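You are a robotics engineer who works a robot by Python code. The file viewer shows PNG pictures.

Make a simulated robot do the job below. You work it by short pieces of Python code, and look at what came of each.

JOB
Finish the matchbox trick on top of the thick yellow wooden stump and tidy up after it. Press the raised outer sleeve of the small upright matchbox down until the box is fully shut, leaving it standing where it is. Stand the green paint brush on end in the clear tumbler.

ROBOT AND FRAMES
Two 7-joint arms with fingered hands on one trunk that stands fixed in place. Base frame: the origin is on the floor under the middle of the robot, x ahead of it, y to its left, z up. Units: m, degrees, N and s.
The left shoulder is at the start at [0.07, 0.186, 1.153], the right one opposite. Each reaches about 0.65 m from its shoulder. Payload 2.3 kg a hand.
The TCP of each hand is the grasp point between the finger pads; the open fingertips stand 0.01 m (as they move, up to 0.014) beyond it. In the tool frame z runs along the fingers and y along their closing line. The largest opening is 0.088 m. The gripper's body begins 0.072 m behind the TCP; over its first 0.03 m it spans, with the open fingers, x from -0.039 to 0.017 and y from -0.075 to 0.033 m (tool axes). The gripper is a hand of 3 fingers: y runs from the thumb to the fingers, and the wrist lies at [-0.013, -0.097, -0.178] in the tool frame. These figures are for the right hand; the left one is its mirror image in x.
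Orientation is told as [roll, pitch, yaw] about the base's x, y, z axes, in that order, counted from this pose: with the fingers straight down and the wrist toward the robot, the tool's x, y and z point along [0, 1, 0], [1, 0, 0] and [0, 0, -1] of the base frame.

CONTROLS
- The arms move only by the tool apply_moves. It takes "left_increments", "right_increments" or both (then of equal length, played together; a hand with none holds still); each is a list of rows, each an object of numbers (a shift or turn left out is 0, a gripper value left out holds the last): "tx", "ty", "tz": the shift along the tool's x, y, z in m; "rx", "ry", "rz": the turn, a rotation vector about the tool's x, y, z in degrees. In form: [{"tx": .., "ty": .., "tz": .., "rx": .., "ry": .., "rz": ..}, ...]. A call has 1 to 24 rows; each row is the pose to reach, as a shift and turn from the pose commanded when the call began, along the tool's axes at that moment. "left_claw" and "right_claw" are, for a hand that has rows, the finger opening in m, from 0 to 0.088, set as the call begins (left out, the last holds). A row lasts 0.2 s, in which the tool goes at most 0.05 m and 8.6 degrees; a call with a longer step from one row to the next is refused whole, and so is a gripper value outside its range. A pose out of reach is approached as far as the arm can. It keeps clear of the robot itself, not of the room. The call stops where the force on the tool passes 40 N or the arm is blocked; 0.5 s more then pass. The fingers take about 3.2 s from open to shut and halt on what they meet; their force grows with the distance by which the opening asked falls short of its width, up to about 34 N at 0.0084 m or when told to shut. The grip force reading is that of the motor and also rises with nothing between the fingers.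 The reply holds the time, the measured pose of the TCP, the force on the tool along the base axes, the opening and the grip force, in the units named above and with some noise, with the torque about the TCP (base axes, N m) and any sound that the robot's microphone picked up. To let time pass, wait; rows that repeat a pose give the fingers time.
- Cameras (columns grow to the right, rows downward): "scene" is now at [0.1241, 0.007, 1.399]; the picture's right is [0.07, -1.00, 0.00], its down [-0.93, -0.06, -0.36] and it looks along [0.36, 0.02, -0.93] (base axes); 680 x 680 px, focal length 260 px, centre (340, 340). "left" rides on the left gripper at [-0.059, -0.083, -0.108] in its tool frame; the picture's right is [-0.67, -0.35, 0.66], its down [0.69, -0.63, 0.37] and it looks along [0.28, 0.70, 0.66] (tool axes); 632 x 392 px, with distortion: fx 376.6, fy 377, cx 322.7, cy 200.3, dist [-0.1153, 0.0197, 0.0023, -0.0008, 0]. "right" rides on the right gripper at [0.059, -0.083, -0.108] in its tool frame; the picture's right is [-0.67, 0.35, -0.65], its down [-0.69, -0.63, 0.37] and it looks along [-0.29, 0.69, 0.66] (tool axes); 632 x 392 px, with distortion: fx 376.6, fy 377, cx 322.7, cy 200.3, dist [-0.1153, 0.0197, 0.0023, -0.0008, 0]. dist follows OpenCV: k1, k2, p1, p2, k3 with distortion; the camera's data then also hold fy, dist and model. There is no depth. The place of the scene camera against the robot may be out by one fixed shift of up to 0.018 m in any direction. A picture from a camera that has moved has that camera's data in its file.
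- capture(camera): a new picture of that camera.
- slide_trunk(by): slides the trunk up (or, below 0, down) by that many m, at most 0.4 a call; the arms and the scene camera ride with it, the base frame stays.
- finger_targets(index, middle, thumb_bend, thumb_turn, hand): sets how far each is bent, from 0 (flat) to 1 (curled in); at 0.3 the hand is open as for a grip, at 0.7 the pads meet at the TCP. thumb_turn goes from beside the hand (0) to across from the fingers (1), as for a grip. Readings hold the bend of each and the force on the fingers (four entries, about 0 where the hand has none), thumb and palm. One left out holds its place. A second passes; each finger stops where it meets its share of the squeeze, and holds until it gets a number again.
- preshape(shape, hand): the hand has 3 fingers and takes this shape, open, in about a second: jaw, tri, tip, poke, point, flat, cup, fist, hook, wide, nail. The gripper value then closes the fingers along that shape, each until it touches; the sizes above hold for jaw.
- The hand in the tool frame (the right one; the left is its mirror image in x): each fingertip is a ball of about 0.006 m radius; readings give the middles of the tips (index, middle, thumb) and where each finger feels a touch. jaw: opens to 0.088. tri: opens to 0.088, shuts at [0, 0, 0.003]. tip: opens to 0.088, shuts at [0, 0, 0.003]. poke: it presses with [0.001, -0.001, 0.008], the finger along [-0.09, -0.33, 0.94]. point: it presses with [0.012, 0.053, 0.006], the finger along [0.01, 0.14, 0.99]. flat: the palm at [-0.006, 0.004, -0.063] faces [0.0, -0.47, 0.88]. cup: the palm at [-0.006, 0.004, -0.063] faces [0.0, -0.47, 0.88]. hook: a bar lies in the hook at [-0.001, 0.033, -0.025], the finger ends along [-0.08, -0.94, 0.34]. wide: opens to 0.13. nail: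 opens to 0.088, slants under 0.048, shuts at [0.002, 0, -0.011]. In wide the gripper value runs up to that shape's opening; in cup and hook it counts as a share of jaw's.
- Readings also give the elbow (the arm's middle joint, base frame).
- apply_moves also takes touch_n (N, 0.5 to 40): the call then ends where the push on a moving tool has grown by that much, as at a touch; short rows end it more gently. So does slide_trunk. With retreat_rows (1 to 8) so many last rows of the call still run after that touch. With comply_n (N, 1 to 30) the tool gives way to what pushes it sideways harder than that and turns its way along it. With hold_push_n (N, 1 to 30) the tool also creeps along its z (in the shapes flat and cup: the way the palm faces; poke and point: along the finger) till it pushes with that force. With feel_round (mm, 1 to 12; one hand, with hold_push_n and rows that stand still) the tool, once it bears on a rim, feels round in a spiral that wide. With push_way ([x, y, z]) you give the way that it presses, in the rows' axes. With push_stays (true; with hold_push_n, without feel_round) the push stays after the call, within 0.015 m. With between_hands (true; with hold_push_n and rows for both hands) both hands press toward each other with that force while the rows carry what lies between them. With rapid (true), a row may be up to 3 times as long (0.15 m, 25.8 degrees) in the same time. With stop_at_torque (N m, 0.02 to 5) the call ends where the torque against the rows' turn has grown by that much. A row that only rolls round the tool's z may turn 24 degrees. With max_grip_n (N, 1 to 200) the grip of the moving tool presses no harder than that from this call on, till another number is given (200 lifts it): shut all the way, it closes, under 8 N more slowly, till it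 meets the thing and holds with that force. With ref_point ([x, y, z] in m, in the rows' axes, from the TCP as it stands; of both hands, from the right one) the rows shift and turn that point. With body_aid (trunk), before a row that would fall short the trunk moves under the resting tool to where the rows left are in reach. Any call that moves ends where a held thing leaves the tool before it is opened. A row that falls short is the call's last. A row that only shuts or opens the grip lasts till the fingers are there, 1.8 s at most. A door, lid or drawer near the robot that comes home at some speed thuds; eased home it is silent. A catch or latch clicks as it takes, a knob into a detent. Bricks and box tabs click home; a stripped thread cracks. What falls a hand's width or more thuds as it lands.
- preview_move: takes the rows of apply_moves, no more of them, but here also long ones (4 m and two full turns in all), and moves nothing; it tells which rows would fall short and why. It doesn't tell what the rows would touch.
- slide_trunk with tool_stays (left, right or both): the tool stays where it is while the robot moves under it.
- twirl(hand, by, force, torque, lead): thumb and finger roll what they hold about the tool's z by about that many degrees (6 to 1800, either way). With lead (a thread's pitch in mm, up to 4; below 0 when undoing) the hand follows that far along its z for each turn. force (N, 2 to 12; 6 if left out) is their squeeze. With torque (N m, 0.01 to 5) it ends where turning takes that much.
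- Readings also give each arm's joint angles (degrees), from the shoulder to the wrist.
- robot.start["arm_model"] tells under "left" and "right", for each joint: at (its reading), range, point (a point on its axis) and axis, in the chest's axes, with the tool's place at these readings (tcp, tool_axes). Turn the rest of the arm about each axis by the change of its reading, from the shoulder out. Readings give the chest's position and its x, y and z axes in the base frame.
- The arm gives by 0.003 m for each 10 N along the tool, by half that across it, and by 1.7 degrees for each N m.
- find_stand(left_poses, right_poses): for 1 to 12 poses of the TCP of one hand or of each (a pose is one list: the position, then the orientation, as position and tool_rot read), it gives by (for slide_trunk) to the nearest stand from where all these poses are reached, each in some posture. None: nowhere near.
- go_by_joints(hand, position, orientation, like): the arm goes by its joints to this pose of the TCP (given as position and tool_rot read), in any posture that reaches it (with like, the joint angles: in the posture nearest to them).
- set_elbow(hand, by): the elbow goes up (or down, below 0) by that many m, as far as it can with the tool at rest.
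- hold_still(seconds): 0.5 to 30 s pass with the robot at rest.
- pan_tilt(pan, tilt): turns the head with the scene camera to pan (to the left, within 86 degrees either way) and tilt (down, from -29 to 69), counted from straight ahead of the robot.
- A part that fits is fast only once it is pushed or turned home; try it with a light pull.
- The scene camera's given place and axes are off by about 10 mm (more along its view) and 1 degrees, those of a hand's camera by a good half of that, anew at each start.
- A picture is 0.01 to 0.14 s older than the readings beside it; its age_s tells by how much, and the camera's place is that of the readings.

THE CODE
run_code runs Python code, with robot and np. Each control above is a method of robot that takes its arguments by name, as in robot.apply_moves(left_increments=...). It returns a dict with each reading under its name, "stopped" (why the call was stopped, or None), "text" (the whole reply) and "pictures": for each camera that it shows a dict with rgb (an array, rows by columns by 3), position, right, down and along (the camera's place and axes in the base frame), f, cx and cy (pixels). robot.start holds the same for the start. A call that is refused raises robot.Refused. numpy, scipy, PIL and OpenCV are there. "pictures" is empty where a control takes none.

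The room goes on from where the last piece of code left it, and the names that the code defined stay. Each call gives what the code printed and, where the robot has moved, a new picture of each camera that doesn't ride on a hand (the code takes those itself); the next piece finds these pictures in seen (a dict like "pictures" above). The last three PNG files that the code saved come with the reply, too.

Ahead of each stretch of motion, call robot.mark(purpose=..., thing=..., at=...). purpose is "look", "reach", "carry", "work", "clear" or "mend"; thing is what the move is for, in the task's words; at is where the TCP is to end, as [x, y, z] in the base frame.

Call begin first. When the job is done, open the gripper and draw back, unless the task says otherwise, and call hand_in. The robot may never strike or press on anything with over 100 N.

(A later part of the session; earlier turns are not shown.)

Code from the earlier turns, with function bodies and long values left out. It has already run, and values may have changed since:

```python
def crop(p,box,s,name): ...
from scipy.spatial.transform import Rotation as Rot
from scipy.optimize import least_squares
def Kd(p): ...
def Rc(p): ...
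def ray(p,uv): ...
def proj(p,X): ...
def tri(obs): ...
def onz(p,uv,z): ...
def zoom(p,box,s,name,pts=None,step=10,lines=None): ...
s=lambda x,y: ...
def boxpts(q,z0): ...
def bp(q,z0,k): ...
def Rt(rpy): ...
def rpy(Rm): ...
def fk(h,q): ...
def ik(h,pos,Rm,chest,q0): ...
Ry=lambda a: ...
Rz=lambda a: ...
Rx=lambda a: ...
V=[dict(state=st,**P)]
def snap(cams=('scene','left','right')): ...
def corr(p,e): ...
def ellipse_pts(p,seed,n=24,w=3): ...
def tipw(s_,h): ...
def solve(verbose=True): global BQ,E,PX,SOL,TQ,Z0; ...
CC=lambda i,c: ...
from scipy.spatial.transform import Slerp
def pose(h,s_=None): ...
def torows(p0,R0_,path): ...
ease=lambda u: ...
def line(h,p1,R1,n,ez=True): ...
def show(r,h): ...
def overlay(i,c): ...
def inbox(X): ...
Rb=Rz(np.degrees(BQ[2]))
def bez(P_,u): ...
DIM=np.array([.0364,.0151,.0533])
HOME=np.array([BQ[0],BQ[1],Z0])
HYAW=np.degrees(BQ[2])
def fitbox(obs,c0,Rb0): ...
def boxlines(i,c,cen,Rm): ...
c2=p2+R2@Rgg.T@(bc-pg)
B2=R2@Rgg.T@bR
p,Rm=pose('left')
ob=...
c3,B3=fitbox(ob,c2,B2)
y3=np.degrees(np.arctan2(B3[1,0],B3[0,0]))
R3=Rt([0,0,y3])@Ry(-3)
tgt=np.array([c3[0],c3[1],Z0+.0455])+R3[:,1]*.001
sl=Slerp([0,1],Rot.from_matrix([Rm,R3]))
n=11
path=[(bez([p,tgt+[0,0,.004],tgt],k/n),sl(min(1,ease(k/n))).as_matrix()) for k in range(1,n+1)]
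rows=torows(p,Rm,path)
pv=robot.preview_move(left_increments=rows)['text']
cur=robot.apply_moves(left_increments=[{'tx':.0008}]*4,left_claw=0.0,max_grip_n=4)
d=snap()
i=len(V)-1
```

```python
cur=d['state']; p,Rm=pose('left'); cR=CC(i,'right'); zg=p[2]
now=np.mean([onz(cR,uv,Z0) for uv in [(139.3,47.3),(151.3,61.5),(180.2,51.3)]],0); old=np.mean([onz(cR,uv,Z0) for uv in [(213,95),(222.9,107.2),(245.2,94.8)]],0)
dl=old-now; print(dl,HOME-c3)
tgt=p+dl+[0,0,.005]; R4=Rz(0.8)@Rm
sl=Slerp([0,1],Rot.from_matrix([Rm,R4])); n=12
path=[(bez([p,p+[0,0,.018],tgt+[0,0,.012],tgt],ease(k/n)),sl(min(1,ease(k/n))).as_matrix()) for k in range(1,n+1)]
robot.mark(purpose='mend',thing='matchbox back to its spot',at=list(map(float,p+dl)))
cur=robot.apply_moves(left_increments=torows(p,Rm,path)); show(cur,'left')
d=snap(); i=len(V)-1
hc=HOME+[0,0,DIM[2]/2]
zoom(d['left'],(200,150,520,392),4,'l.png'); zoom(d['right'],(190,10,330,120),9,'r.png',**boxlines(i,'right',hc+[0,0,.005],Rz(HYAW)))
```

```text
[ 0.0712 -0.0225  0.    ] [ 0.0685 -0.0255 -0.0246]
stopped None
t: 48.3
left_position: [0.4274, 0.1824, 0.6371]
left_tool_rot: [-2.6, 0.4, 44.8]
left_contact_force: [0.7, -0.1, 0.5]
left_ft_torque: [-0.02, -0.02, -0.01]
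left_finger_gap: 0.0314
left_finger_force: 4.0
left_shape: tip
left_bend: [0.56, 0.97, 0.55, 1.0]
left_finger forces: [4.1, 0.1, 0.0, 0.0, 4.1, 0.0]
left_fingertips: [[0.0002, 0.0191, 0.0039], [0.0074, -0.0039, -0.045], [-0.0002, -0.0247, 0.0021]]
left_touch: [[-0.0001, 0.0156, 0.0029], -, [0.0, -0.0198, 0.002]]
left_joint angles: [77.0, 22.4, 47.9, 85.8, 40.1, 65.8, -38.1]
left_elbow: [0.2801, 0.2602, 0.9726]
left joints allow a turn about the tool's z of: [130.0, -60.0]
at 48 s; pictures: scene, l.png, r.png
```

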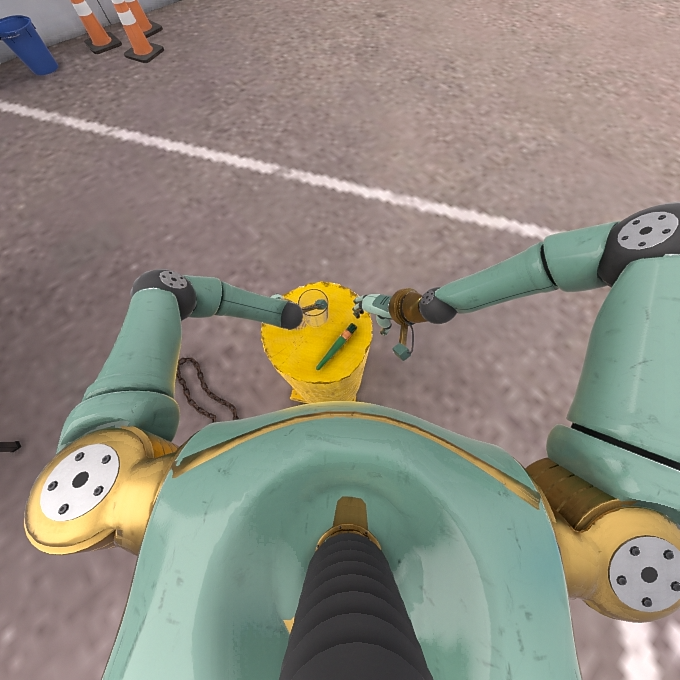

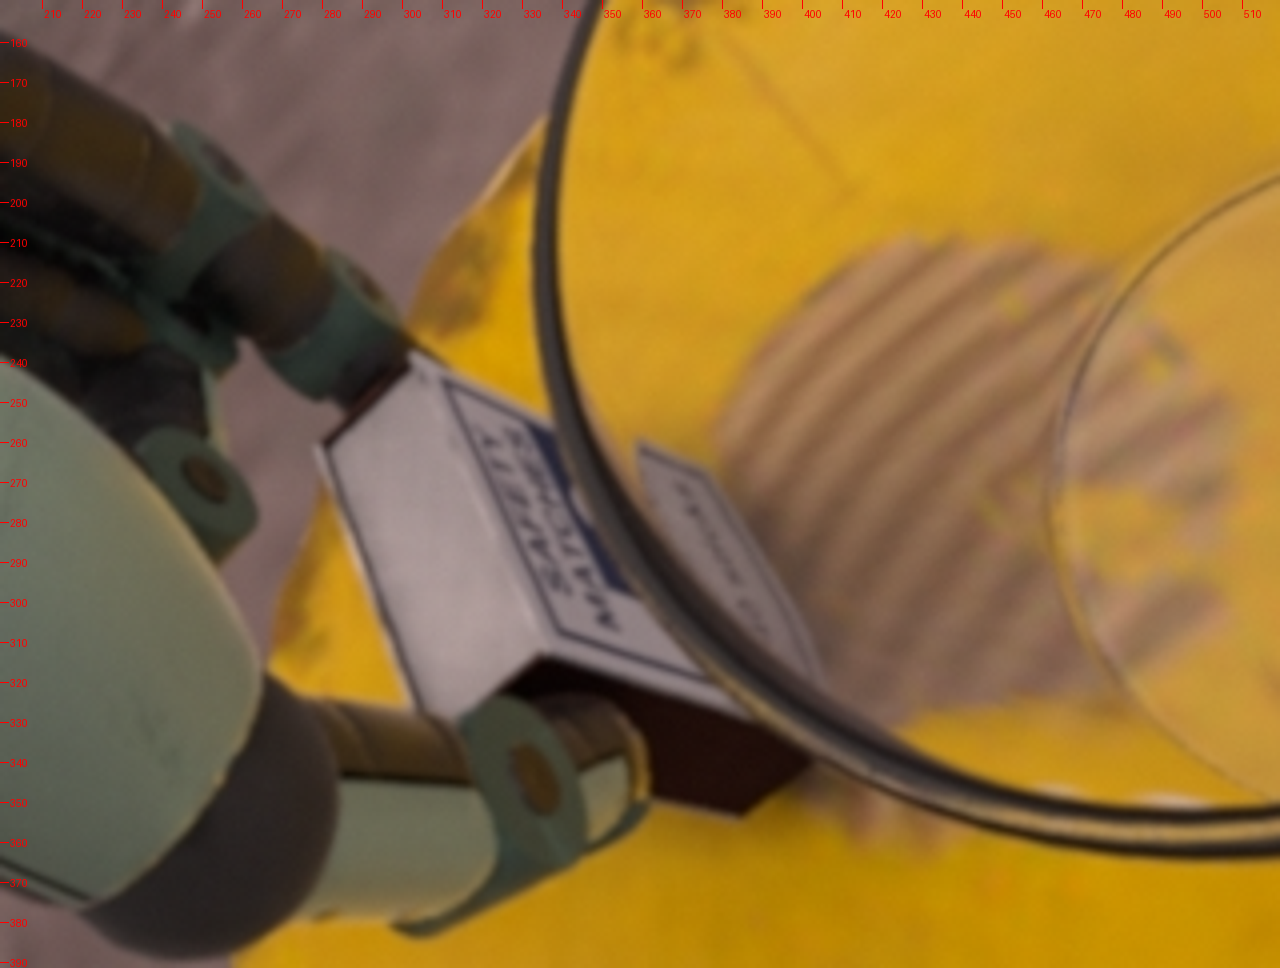

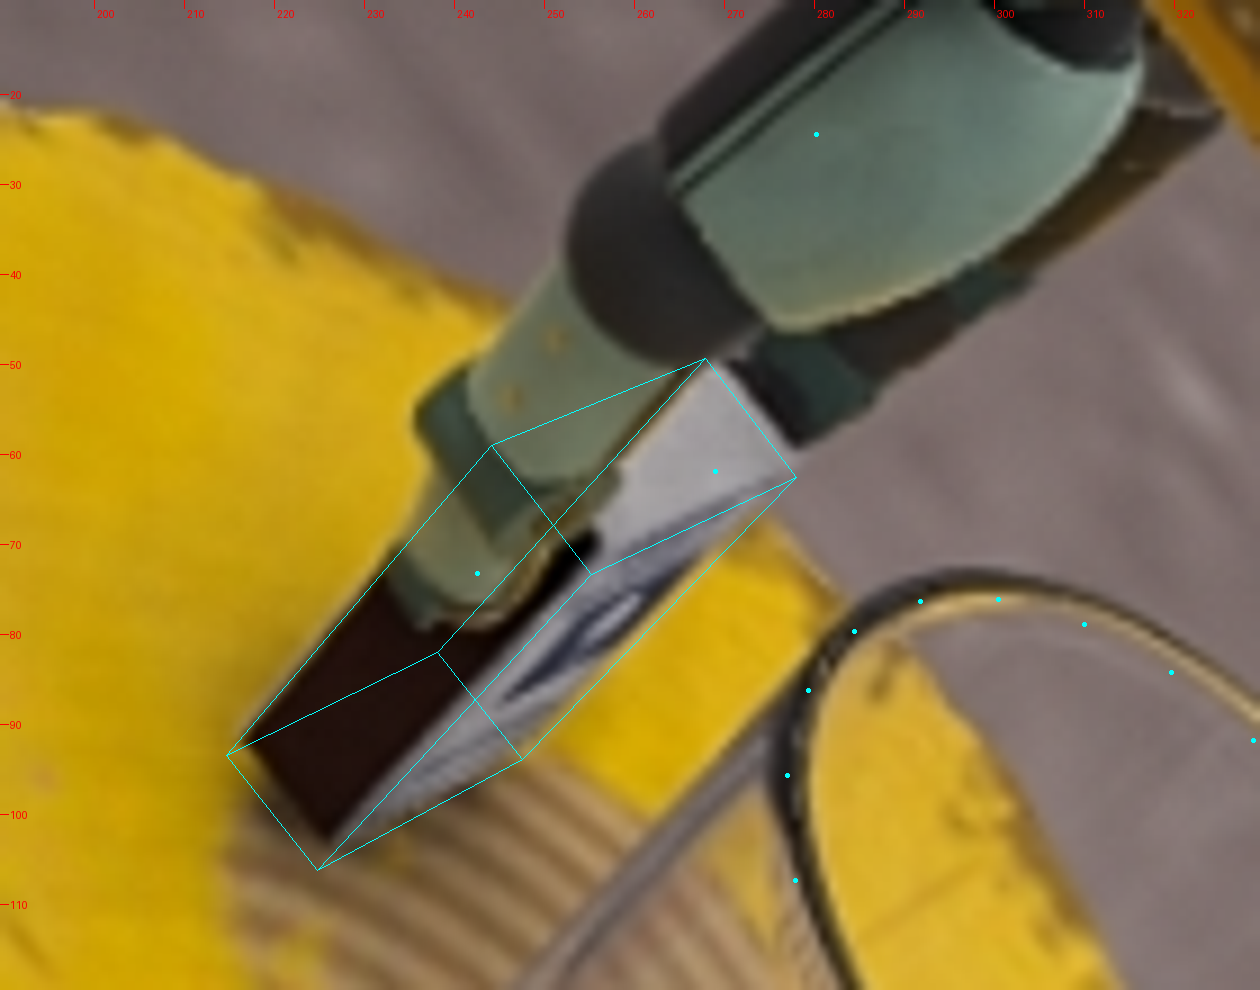

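```python
cur=d['state']; p,Rm=pose('left')
zs=[.0015,.003,.004,.0047,.0054,.006,.0066,.0072]
cur=robot.apply_moves(left_increments=torows(p,Rm,[(p+Rb@[-.0015*min(1,z/.003),0,-z],Rm) for z in zs]),touch_n=2.0); show(cur,'left')
if cur['stopped']:
    robot.mark(purpose='clear',thing='matchbox',at=[.30,.27,.74])
    cur=robot.apply_moves(left_increments=[{}]*2,left_claw=0.06); show(cur,'left')
d=snap(); i=len(V)-1
zoom(d['left'],(200,150,520,392),4,'l.png'); zoom(d['right'],(190,10,330,120),9,'r.png')
```

```text
stopped stopped in row 8 (left hand): the force on the tool changed by as much as was asked; the commanded pose now lies on the row's line, as far along as the tool got
t: 50.6
left_position: [0.4261, 0.1792, 0.6318]
left_tool_rot: [-2.7, 0.2, 44.9]
left_contact_force: [-0.1, -0.6, 1.8]
left_ft_torque: [0.03, -0.04, -0.02]
left_finger_gap: 0.0318
left_finger_force: 3.4
left_shape: tip
left_bend: [0.56, 0.97, 0.55, 1.0]
left_finger forces: [4.3, 0.0, 0.1, 0.0, 4.2, 0.0]
left_fingertips: [[-0.0003, 0.0201, 0.0029], [0.0074, -0.0039, -0.045], [-0.0002, -0.0247, 0.0021]]
left_touch: [[0.0004, 0.0158, 0.0028], -, [0.0001, -0.0197, 0.0013]]
left_joint angles: [75.8, 21.5, 47.7, 84.2, 39.7, 65.3, -37.6]
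left_elbow: [0.2794, 0.2513, 0.971]
left joints allow a turn about the tool's z of: [130.0, -60.0]
stopped in row 8 (left hand): the force on the tool changed by as much as was asked; the commanded pose now lies on the row's line, as far along as the tool got
stopped None
t: 52.0
left_position: [0.4262, 0.1795, 0.6317]
left_tool_rot: [-2.7, 0.2, 44.9]
left_contact_force: [0.1, 0.9, 0.2]
left_mean force: [0.23, -0.04, 0.74]
left_ft_torque: [0.01, 0.0, 0.01]
left_finger_gap: 0.0616
left_finger_force: 0.0
left_shape: tip
left_bend: [0.42, 0.93, 0.42, 1.0]
left_finger forces: [0.0, 0.1, 0.1, 0.1, 0.0, 0.1]
left_fingertips: [[-0.0008, 0.0352, 0.0033], [0.0075, -0.0027, -0.0398], [-0.0001, -0.0372, 0.0035]]
left_joint angles: [75.8, 21.6, 47.7, 84.3, 39.7, 65.3, -37.6]
left_elbow: [0.2788, 0.2528, 0.9707]
left joints allow a turn about the tool's z of: [130.0, -60.0]
at 52 s; pictures: scene, l.png, r.png
```

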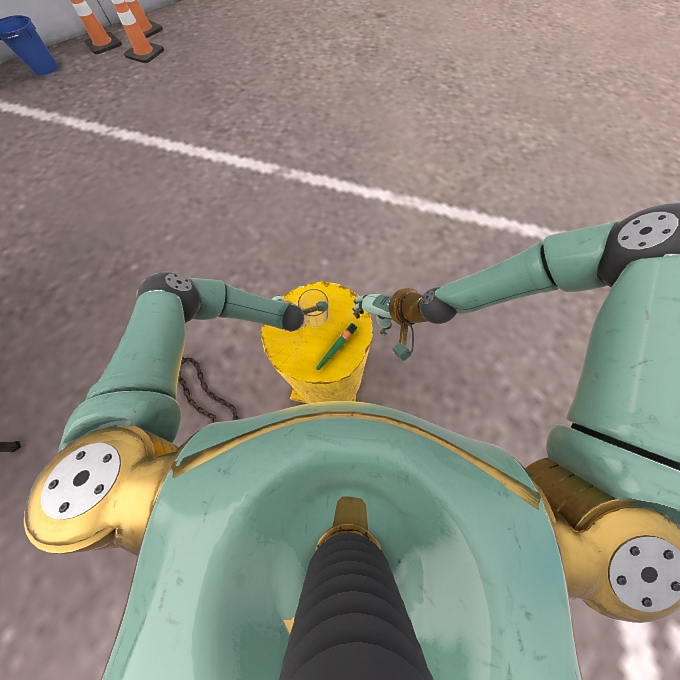

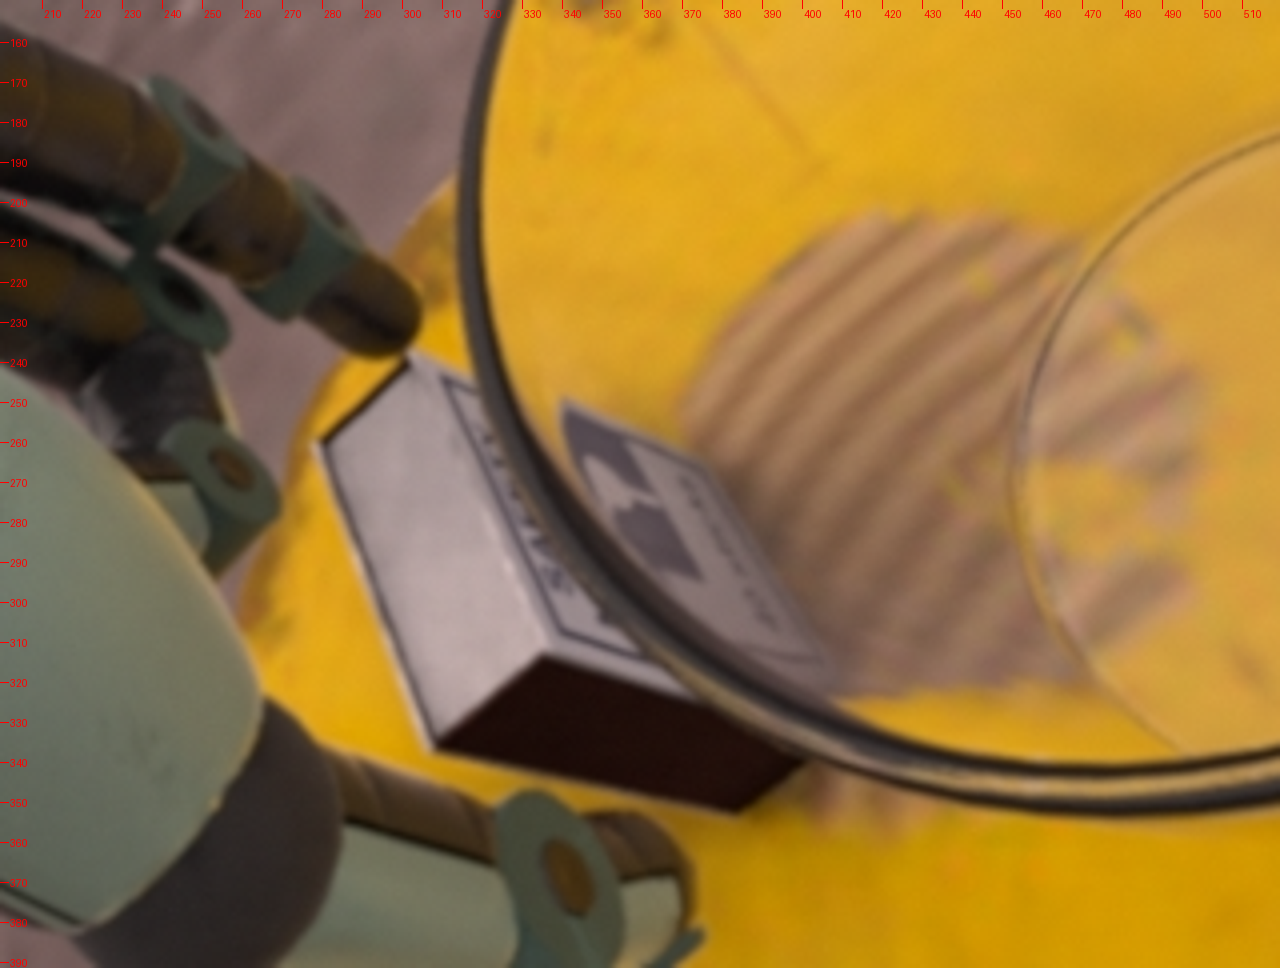

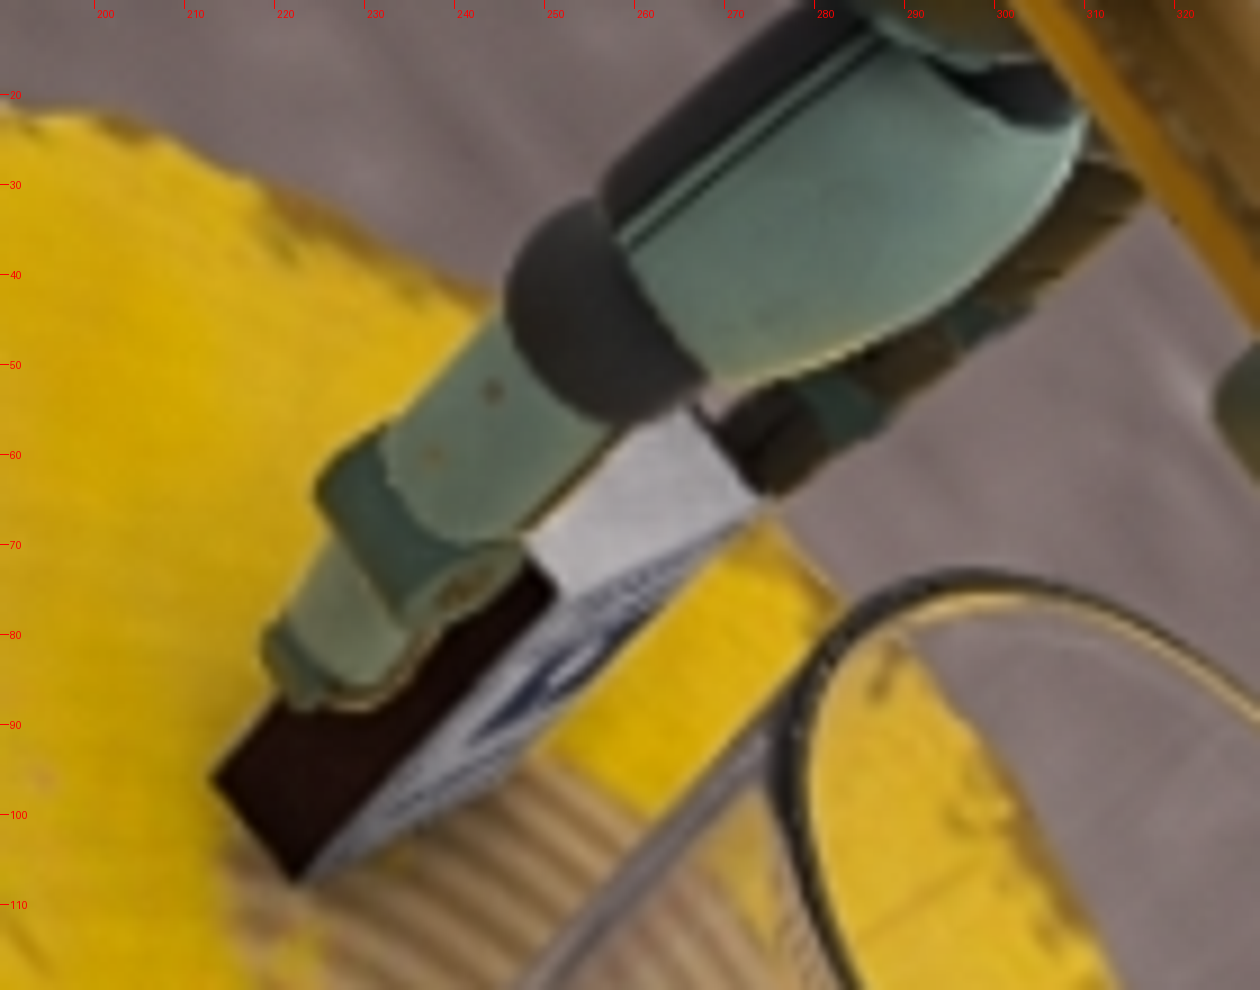

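```python
cur=d['state']; p,Rm=pose('left'); cL=CC(i,'left')
def camat(c,p0,R0_,p1,R1):
    q=dict(c); T=R1@R0_.T; q['position']=p1+T@(c['position']-p0); q['right'],q['down'],q['along']=(T@Rc(c)).T; return q
park=np.array([.33,.30,.73])
for o_ in [[0,-15,0],[0,-20,-10],[-15,0,0],[-20,-10,10],[-25,0,20],[-25,-10,25],[-15,-15,0]]:
    c=camat(cL,p,Rm,park,Rt(o_)); q,e,pts=ik('left',park,Rt(o_),np.array(cur['chest position']),np.array(cur['left_joint angles']))
    print(o_,c['position'].round(2),proj(c,[[.452,.108,z] for z in [.59,.68,.76]]).round().tolist(),q.round(),round(e,2))
```

```text
[0, -15, 0] [0.22 0.23 0.81] [[601.0, 83.0], [549.0, -12.0], [481.0, -124.0]] [112.  42. -18. 127. -39.  68. -14.] 0.0
[0, -20, -10] [0.21 0.25 0.8 ] [[566.0, 109.0], [508.0, 25.0], [438.0, -66.0]] [104.  34. -24. 120. -50.  81.  -4.] 0.0
[-15, 0, 0] [0.25 0.26 0.85] [[527.0, 111.0], [517.0, 21.0], [499.0, -97.0]] [  75.   94.   64.  115.   52.   15. -131.] 0.0
[-20, -10, 10] [0.23 0.26 0.84] [[585.0, 170.0], [581.0, 74.0], [571.0, -47.0]] [ 84.  96.  46. 118. -32.  17. -46.] 0.0
[-25, 0, 20] [0.26 0.26 0.86] [[594.0, 184.0], [622.0, 93.0], [656.0, -34.0]] [ 78.  95.  56. 119.   5.  18. -66.] 0.0
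[-25, -10, 25] [0.24 0.24 0.84] [[642.0, 221.0], [664.0, 119.0], [686.0, -18.0]] [114.  53. -16. 123. -44.  63.  12.] 0.0
[-15, -15, 0] [0.22 0.26 0.83] [[562.0, 156.0], [538.0, 64.0], [504.0, -44.0]] [106.  35. -27. 116. -57.  75.  17.] 0.0
at 52 s; pictures: none, as the robot has not moved
```

```python
park=np.array([.33,.30,.76])
for o_ in [[-25,-20,-10],[-30,-20,0],[-35,-15,0],[-30,-25,-10],[-40,-15,10]]:
    c=camat(cL,p,Rm,park,Rt(o_)); q,e,pts=ik('left',park,Rt(o_),np.array(cur['chest position']),np.array(cur['left_joint angles']))
    print(o_,c['position'].round(2),proj(c,[[.452,.108,z] for z in [.59,.68,.76]]).round().tolist(),q.round(),round(e,2),pts[5].round(2))
Rp=Rt([-30,-20,0]); nb=Rb[:,1]
path=[(p+[0,0,z]+nb*z*.15,Rm) for z in [.003,.010,.021,.035]]; p1=path[-1][0]
sl=Slerp([0,1],Rot.from_matrix([Rm,Rp])); n=13
for k in range(1,n+1):
    u=k/n; path.append((bez([p1,p1+[0,0,.06]+nb*.015,park+[.008,-.008,0],park],u),sl(min(1,ease(u))).as_matrix()))
rows=torows(p,Rm,path); print(robot.preview_move(left_increments=rows)['text'])
```

```text
[-25, -20, -10] [0.21 0.31 0.85] [[506.0, 233.0], [488.0, 156.0], [465.0, 70.0]] [ 96.  27. -39. 103. -68.  97.  36.] 0.0 [0.2  0.41 0.87]
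[-30, -20, 0] [0.21 0.3  0.85] [[530.0, 255.0], [522.0, 173.0], [511.0, 82.0]] [ 97.  31. -36. 106. -65.  96.  38.] 0.0 [0.19 0.4  0.87]
[-35, -15, 0] [0.22 0.31 0.86] [[502.0, 256.0], [504.0, 178.0], [504.0, 89.0]] [  47.   95.   81.  102. -141.   28.   67.] 0.0 [0.2  0.41 0.87]
[-30, -25, -10] [0.2  0.32 0.84] [[500.0, 267.0], [484.0, 188.0], [464.0, 103.0]] [  64.   92.   61.   96. -142.   39.   56.] 0.0 [0.2  0.42 0.85]
[-40, -15, 10] [0.22 0.3  0.86] [[524.0, 286.0], [537.0, 206.0], [549.0, 114.0]] [ 97.  34. -34. 106. -65.  95.  49.] 0.0 [0.18 0.4  0.86]
every row is in reach
left fingertips at the last pose, as now bent (base frame): [[0.363, 0.299, 0.768], [0.316, 0.327, 0.788], [0.295, 0.299, 0.745]]
at 52 s; pictures: scene
```

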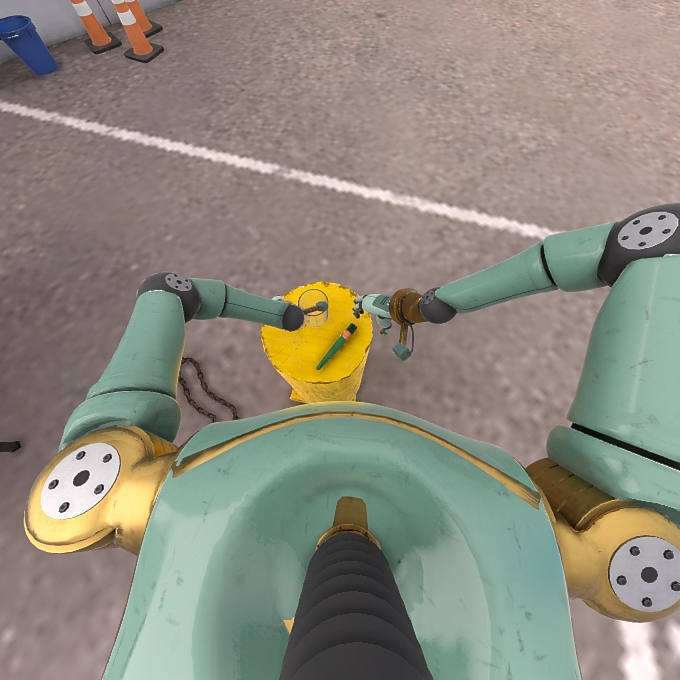

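```python
robot.mark(purpose='clear',thing='matchbox',at=list(map(float,park)))
cur=robot.apply_moves(left_increments=rows); show(cur,'left')
d=snap(); i=len(V)-1; IC=i
zoom(d['left'],(0,0,632,392),2,'l.png',step=50); zoom(d['right'],(0,0,400,392),3,'r.png',step=50)
print('end',tri([(CC(0,'left'),(623.3,186)),(CC(1,'left'),(607.5,115)),(CC(1,'scene'),(316.8,368.5)),(CC(2,'right'),(63.5,131.5))]))
print('ferr',tri([(CC(0,'left'),(591.5,65.5)),(CC(0,'right'),(93,331.5)),(CC(1,'right'),(126,315)),(CC(1,'scene'),(345.8,334.3)),(CC(2,'right'),(206,248.7))]))
print('tip',tri([(CC(0,'left'),(582,37.5)),(CC(0,'right'),(134,316.5)),(CC(1,'right'),(177.5,297)),(CC(2,'right'),(247,280))]))
c=CC(2,'right')
for a,b,z in [((205,226.5),(183,251.5),.6),((228,246),(208,271),.6),((195,217.5),(174,244),.6),((78,130),(64,145),.595),((256,268),(237,292),.6)]:
    A,B=onz(c,a,z),onz(c,b,z); print((A+B)/2,np.linalg.norm(A-B))
```

```text
stopped None
t: 55.9
left_position: [0.3294, 0.302, 0.7596]
left_tool_rot: [-29.9, -20.0, 0.1]
left_contact_force: [-0.1, 0.5, 0.0]
left_ft_torque: [0.02, 0.0, 0.03]
left_finger_gap: 0.0616
left_finger_force: 0.0
left_shape: tip
left_bend: [0.42, 0.93, 0.42, 1.0]
left_finger forces: [0.0, 0.0, 0.0, 0.1, 0.1, 0.0]
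left_fingertips: [[-0.0003, 0.0358, 0.0039], [0.0075, -0.0027, -0.0398], [-0.0001, -0.0372, 0.0035]]
left_joint angles: [126.9, 122.2, 26.9, 107.9, -46.4, -22.8, -51.1]
left_elbow: [-0.006, 0.3869, 0.9563]
left joints allow a turn about the tool's z of: [60.0, -20.0]
end (array([0.2935, 0.089 , 0.5928]), [np.float64(0.3), np.float64(1.6), np.float64(0.6), np.float64(2.0)])
ferr (array([0.3953, 0.016 , 0.6007]), [np.float64(1.0), np.float64(0.6), np.float64(1.0), np.float64(0.7), np.float64(1.1)])
tip (array([ 0.429 , -0.0063,  0.6   ]), [np.float64(0.1), np.float64(1.0), np.float64(0.9), np.float64(0.3)])
[0.3857 0.022  0.6   ] 0.026937837400476967
[0.4047 0.009  0.6   ] 0.026548163094026623
[0.3783 0.0273 0.6   ] 0.02708341137388737
[0.2967 0.0839 0.595 ] 0.015506746851345737
[ 0.4285 -0.006   0.6   ] 0.026432808067610163
at 56 s; pictures: scene, l.png, r.png
```

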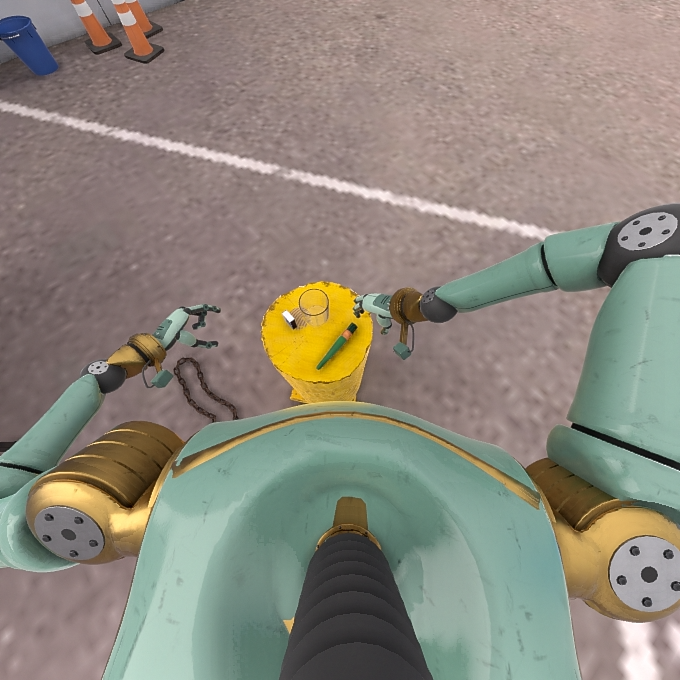

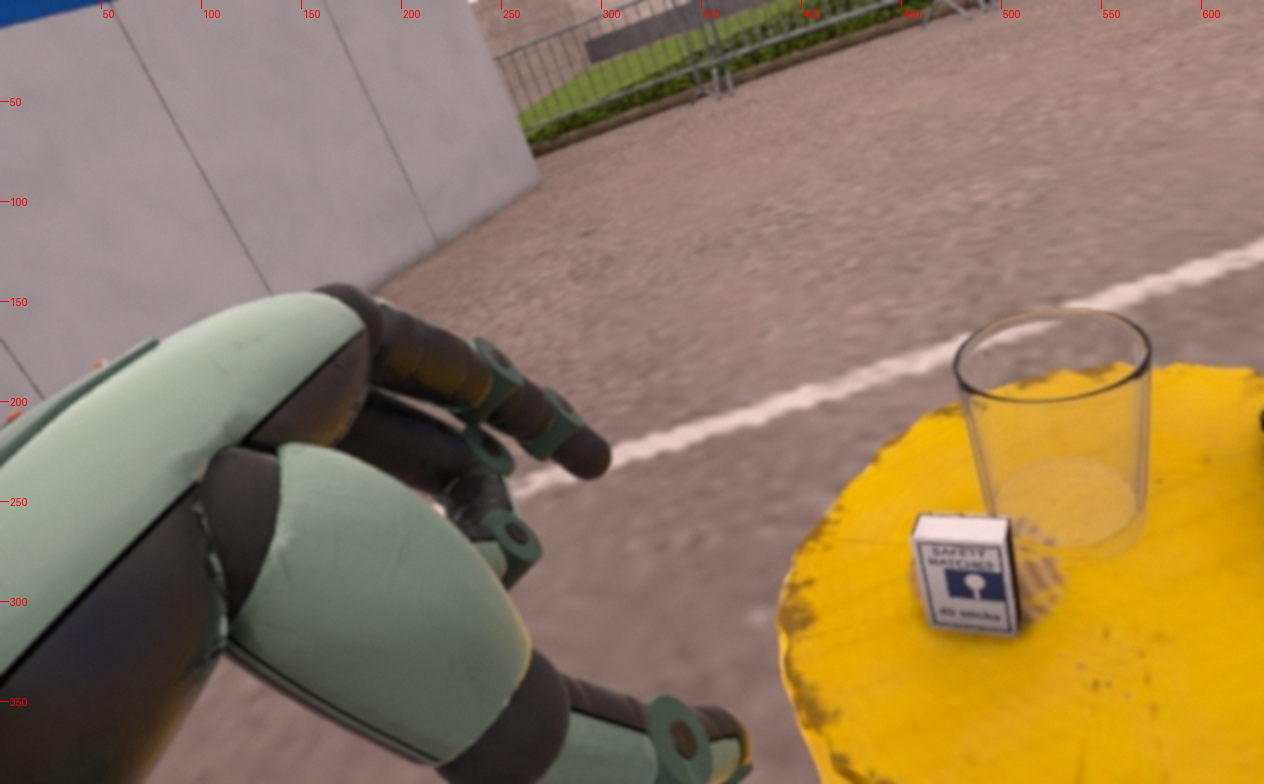

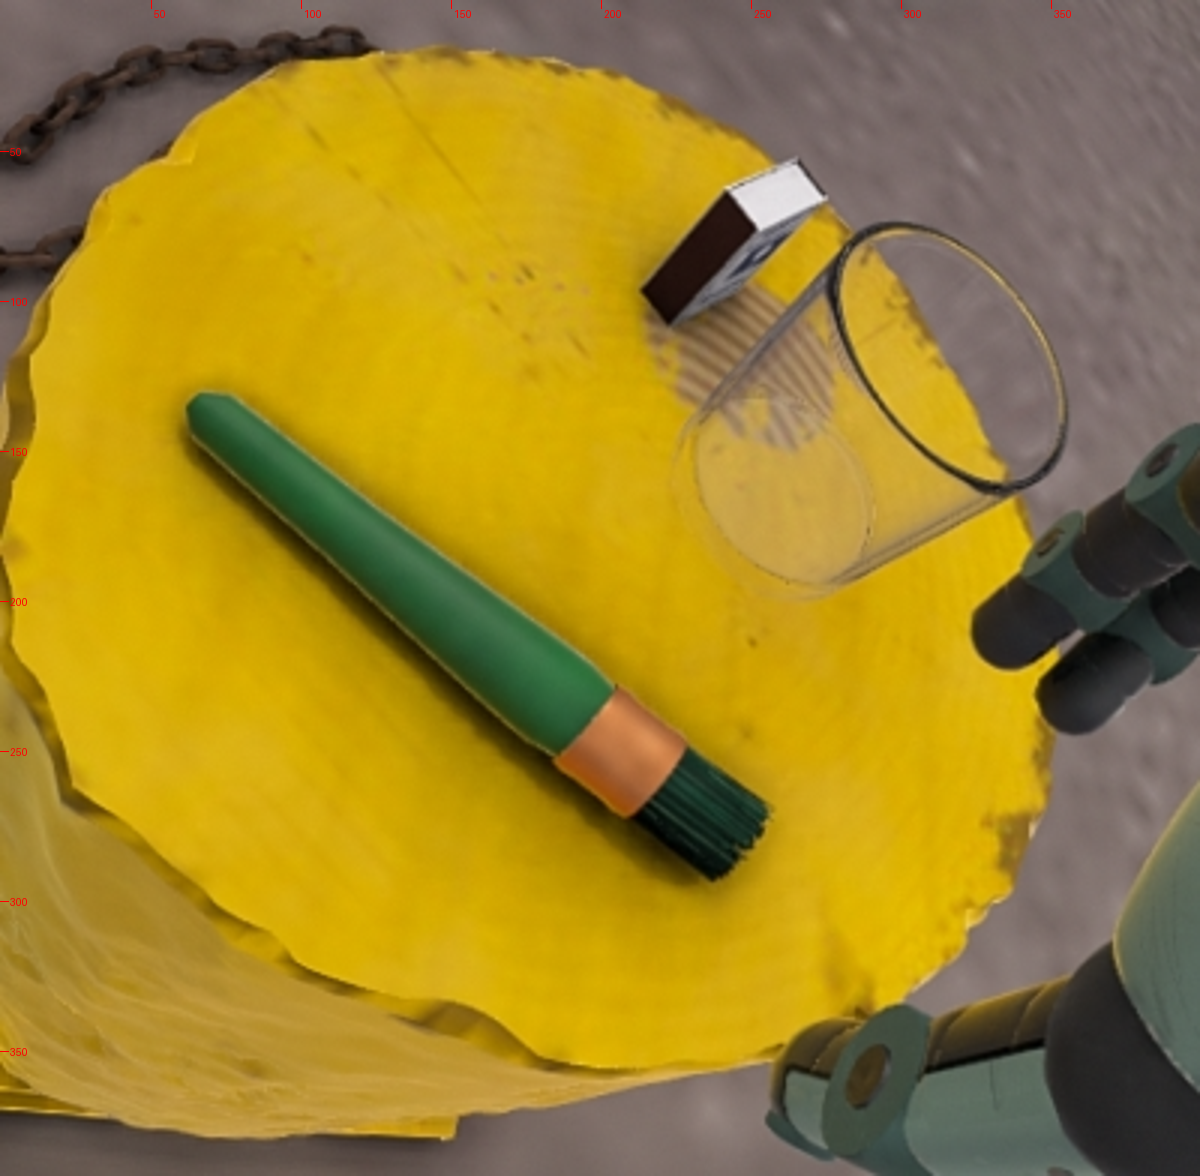

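```python
cur=d['state']; p,Rm=pose('right')
# tumbler floor
fl=[(1,'right',[(72,142.7),(50,148.5),(100,149),(118,164),(125.5,181)]),(0,'right',[(55,195.6),(35,203.5),(80,203),(94,225)]),(2,'right',[(231,150),(238,173),(268,193),(289.5,170),(282,150)]),(2,'left',[(574,229),(508.5,287),(530,243)])]
r=least_squares(lambda q:[np.linalg.norm(onz(CC(i_,c_),uv,q[0])[:2]-TQ[:2])-q[1] for i_,c_,uvs in fl for uv in uvs],[.595,.03]); print('floor',r.x,np.abs(r.fun).max())
HE=np.array([.2935,.0872,.5940]); FE=np.array([.3953,.0157,.6003]); bdir=(FE-HE)/np.linalg.norm(FE-HE)
gy=np.degrees(np.arctan2(bdir[1],bdir[0]))+90; Rg=Rt([0,0,gy]); g=FE-bdir*.002; g[2]=.6025; print(gy,g)
sl=Slerp([0,1],Rot.from_matrix([Rm,Rg])); n=12; pre=g+[0,0,.012]
path=[(bez([p,g+[-.003,-.006,.085],pre],ease(k/n)),sl(min(1,ease(k/n))).as_matrix()) for k in range(1,n+1)]
rows=torows(p,Rm,path)
Rf=Rt([0,0,100])@Ry(-76)
print(robot.preview_move(right_increments=rows+torows(p,Rm,[(g,Rg),(g+[0,0,.06],Rg),(np.array([.42,.04,.82]),Rt([0,0,85])@Ry(-55)),(np.array([.476,.112,.82]),Rf),(np.array([.485,.113,.716]),Rf)]))['text'])
```

```text
floor [0.5955 0.0331] 0.002143775571233915
54.91742349170702 [0.3937 0.0168 0.6025]
every row is in reach
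right fingertips at the last pose, as now bent (base frame): [[0.482, 0.145, 0.71], [0.485, 0.146, 0.723], [0.495, 0.079, 0.715]]
at 56 s; pictures: scene
```

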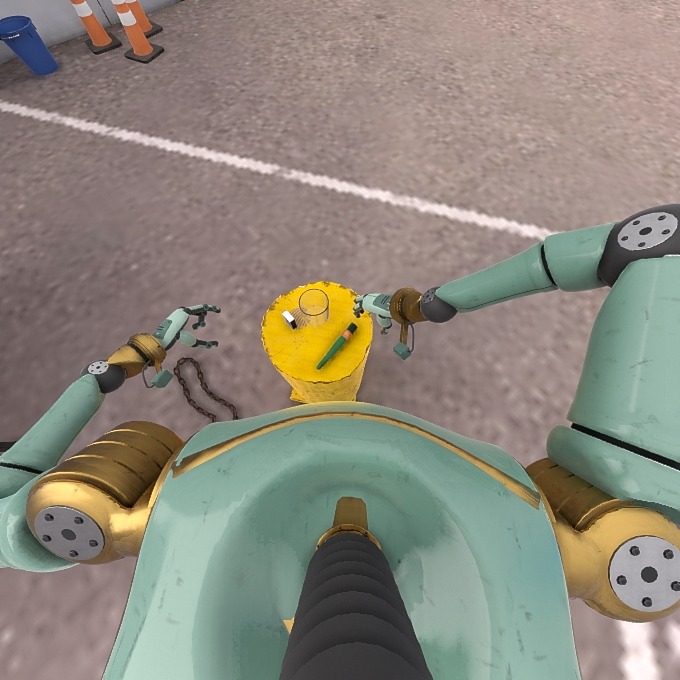

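```python
n=13
path=[(bez([p,g+[-.003,-.006,.09],g],ease(k/n)),sl(min(1,ease(k/n))).as_matrix()) for k in range(1,n+1)]
robot.mark(purpose='reach',thing='green paint brush',at=list(map(float,g)))
cur=robot.apply_moves(right_increments=torows(p,Rm,path)); show(cur,'right')
d=snap(); i=len(V)-1
print((tipw(d['state'],'right')-FE)@Rg)
c=CC(i,'right'); ov=overlay(i,'right')
zoom(d['right'],(0,0,632,392),2,'r.png',step=50,pts=ov['pts']+list(proj(c,FE)),lines=[(proj(c,HE)[0],proj(c,FE)[0])]); zoom(d['scene'],(290,280,390,380),9,'a.png')
```

```text
stopped None
t: 59.4
right_position: [0.3934, 0.017, 0.6011]
right_tool_rot: [-0.1, 0.2, 54.9]
right_contact_force: [0.2, -0.2, 0.1]
right_ft_torque: [0.0, -0.01, -0.02]
right_finger_gap: 0.0538
right_finger_force: 0.0
right_shape: jaw
right_bend: [0.45, 0.45, 0.46, 0.99]
right_finger forces: [0.0, 0.0, 0.0, 0.0, 0.0, 0.0]
right_fingertips: [[0.0052, 0.0334, 0.0032], [-0.0094, 0.0328, 0.0035], [-0.0005, -0.0341, 0.0029]]
right_joint angles: [73.0, 1.7, 36.9, 66.1, -3.2, 9.7, -69.7]
right_elbow: [0.2838, -0.1778, 0.9528]
right joints allow a turn about the tool's z of: [90.0, -30.0]
[[ 0.0075  0.0334  0.0025]
 [-0.0071  0.0328  0.0028]
 [ 0.0018 -0.0341  0.002 ]]
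at 59 s; pictures: scene, r.png, a.png
```

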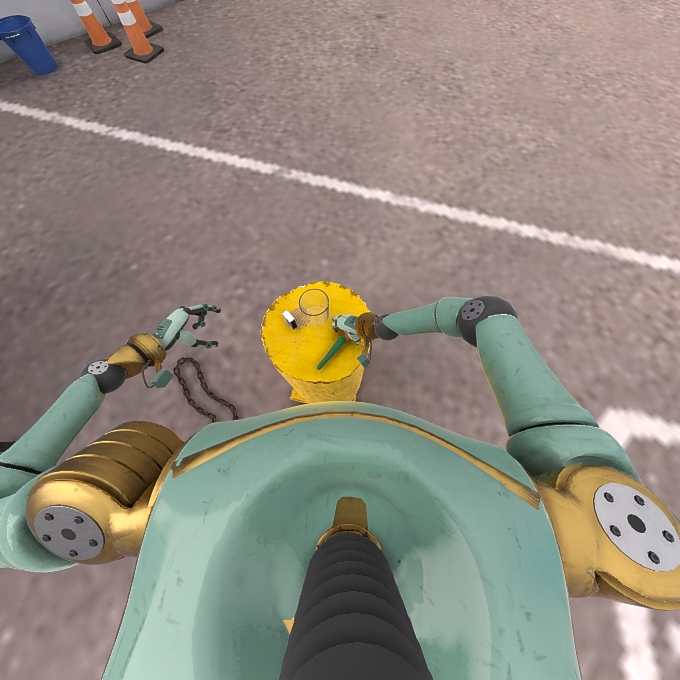

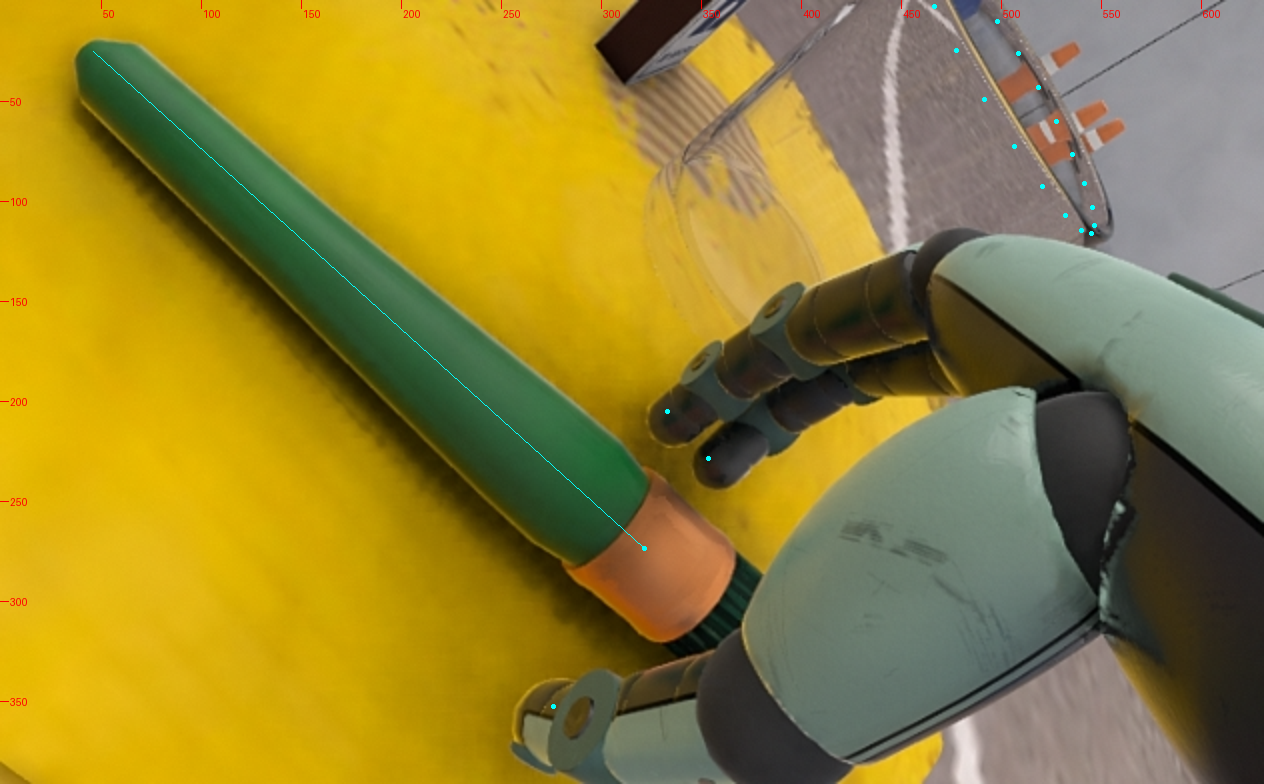

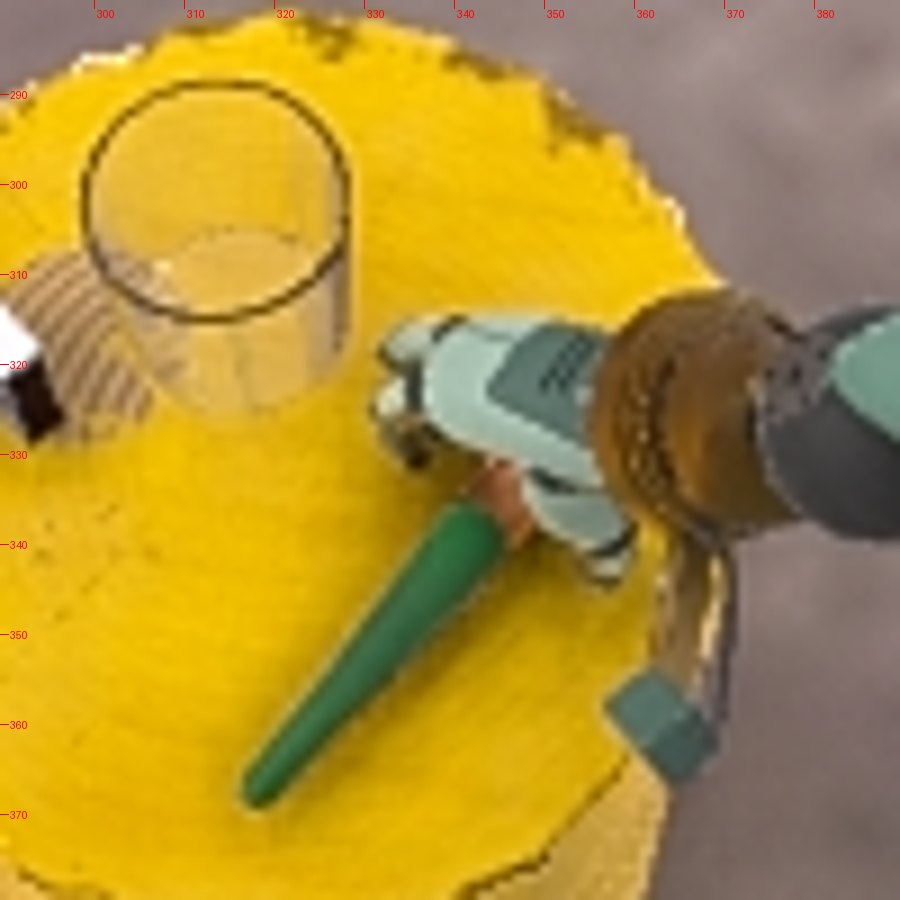

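```python
cur=robot.apply_moves(right_increments=[{'tz':-.001}]*3,right_claw=0.0,max_grip_n=12); show(cur,'right')
d=snap(); i=len(V)-1; IB=i
zoom(d['right'],(0,0,632,392),2,'r.png',step=50)
```

```text
stopped None
t: 61.8
right_position: [0.3943, 0.016, 0.6023]
right_tool_rot: [-0.1, 0.2, 54.9]
right_contact_force: [0.1, 0.1, 0.4]
right_mean force: [0.18, -0.38, -0.04]
right_ft_torque: [0.0, 0.02, 0.0]
right_finger_gap: 0.0184
right_finger_force: 12.0
right_shape: jaw
right_bend: [0.63, 0.63, 0.6, 1.0]
right_finger forces: [7.7, 3.9, 0.0, 0.0, 11.7, 0.1]
right_fingertips: [[0.0054, 0.0136, 0.0031], [-0.0088, 0.0135, 0.0037], [-0.0003, -0.0188, 0.0023]]
right_touch: [[0.0052, 0.0114, 0.0031], [-0.0085, 0.0099, 0.0023], [-0.0003, -0.014, 0.0022]]
right_joint angles: [73.3, 1.6, 36.7, 66.2, -3.0, 9.6, -69.6]
right_elbow: [0.2831, -0.1775, 0.9546]
right joints allow a turn about the tool's z of: [90.0, -30.0]
at 62 s; pictures: scene, r.png
```

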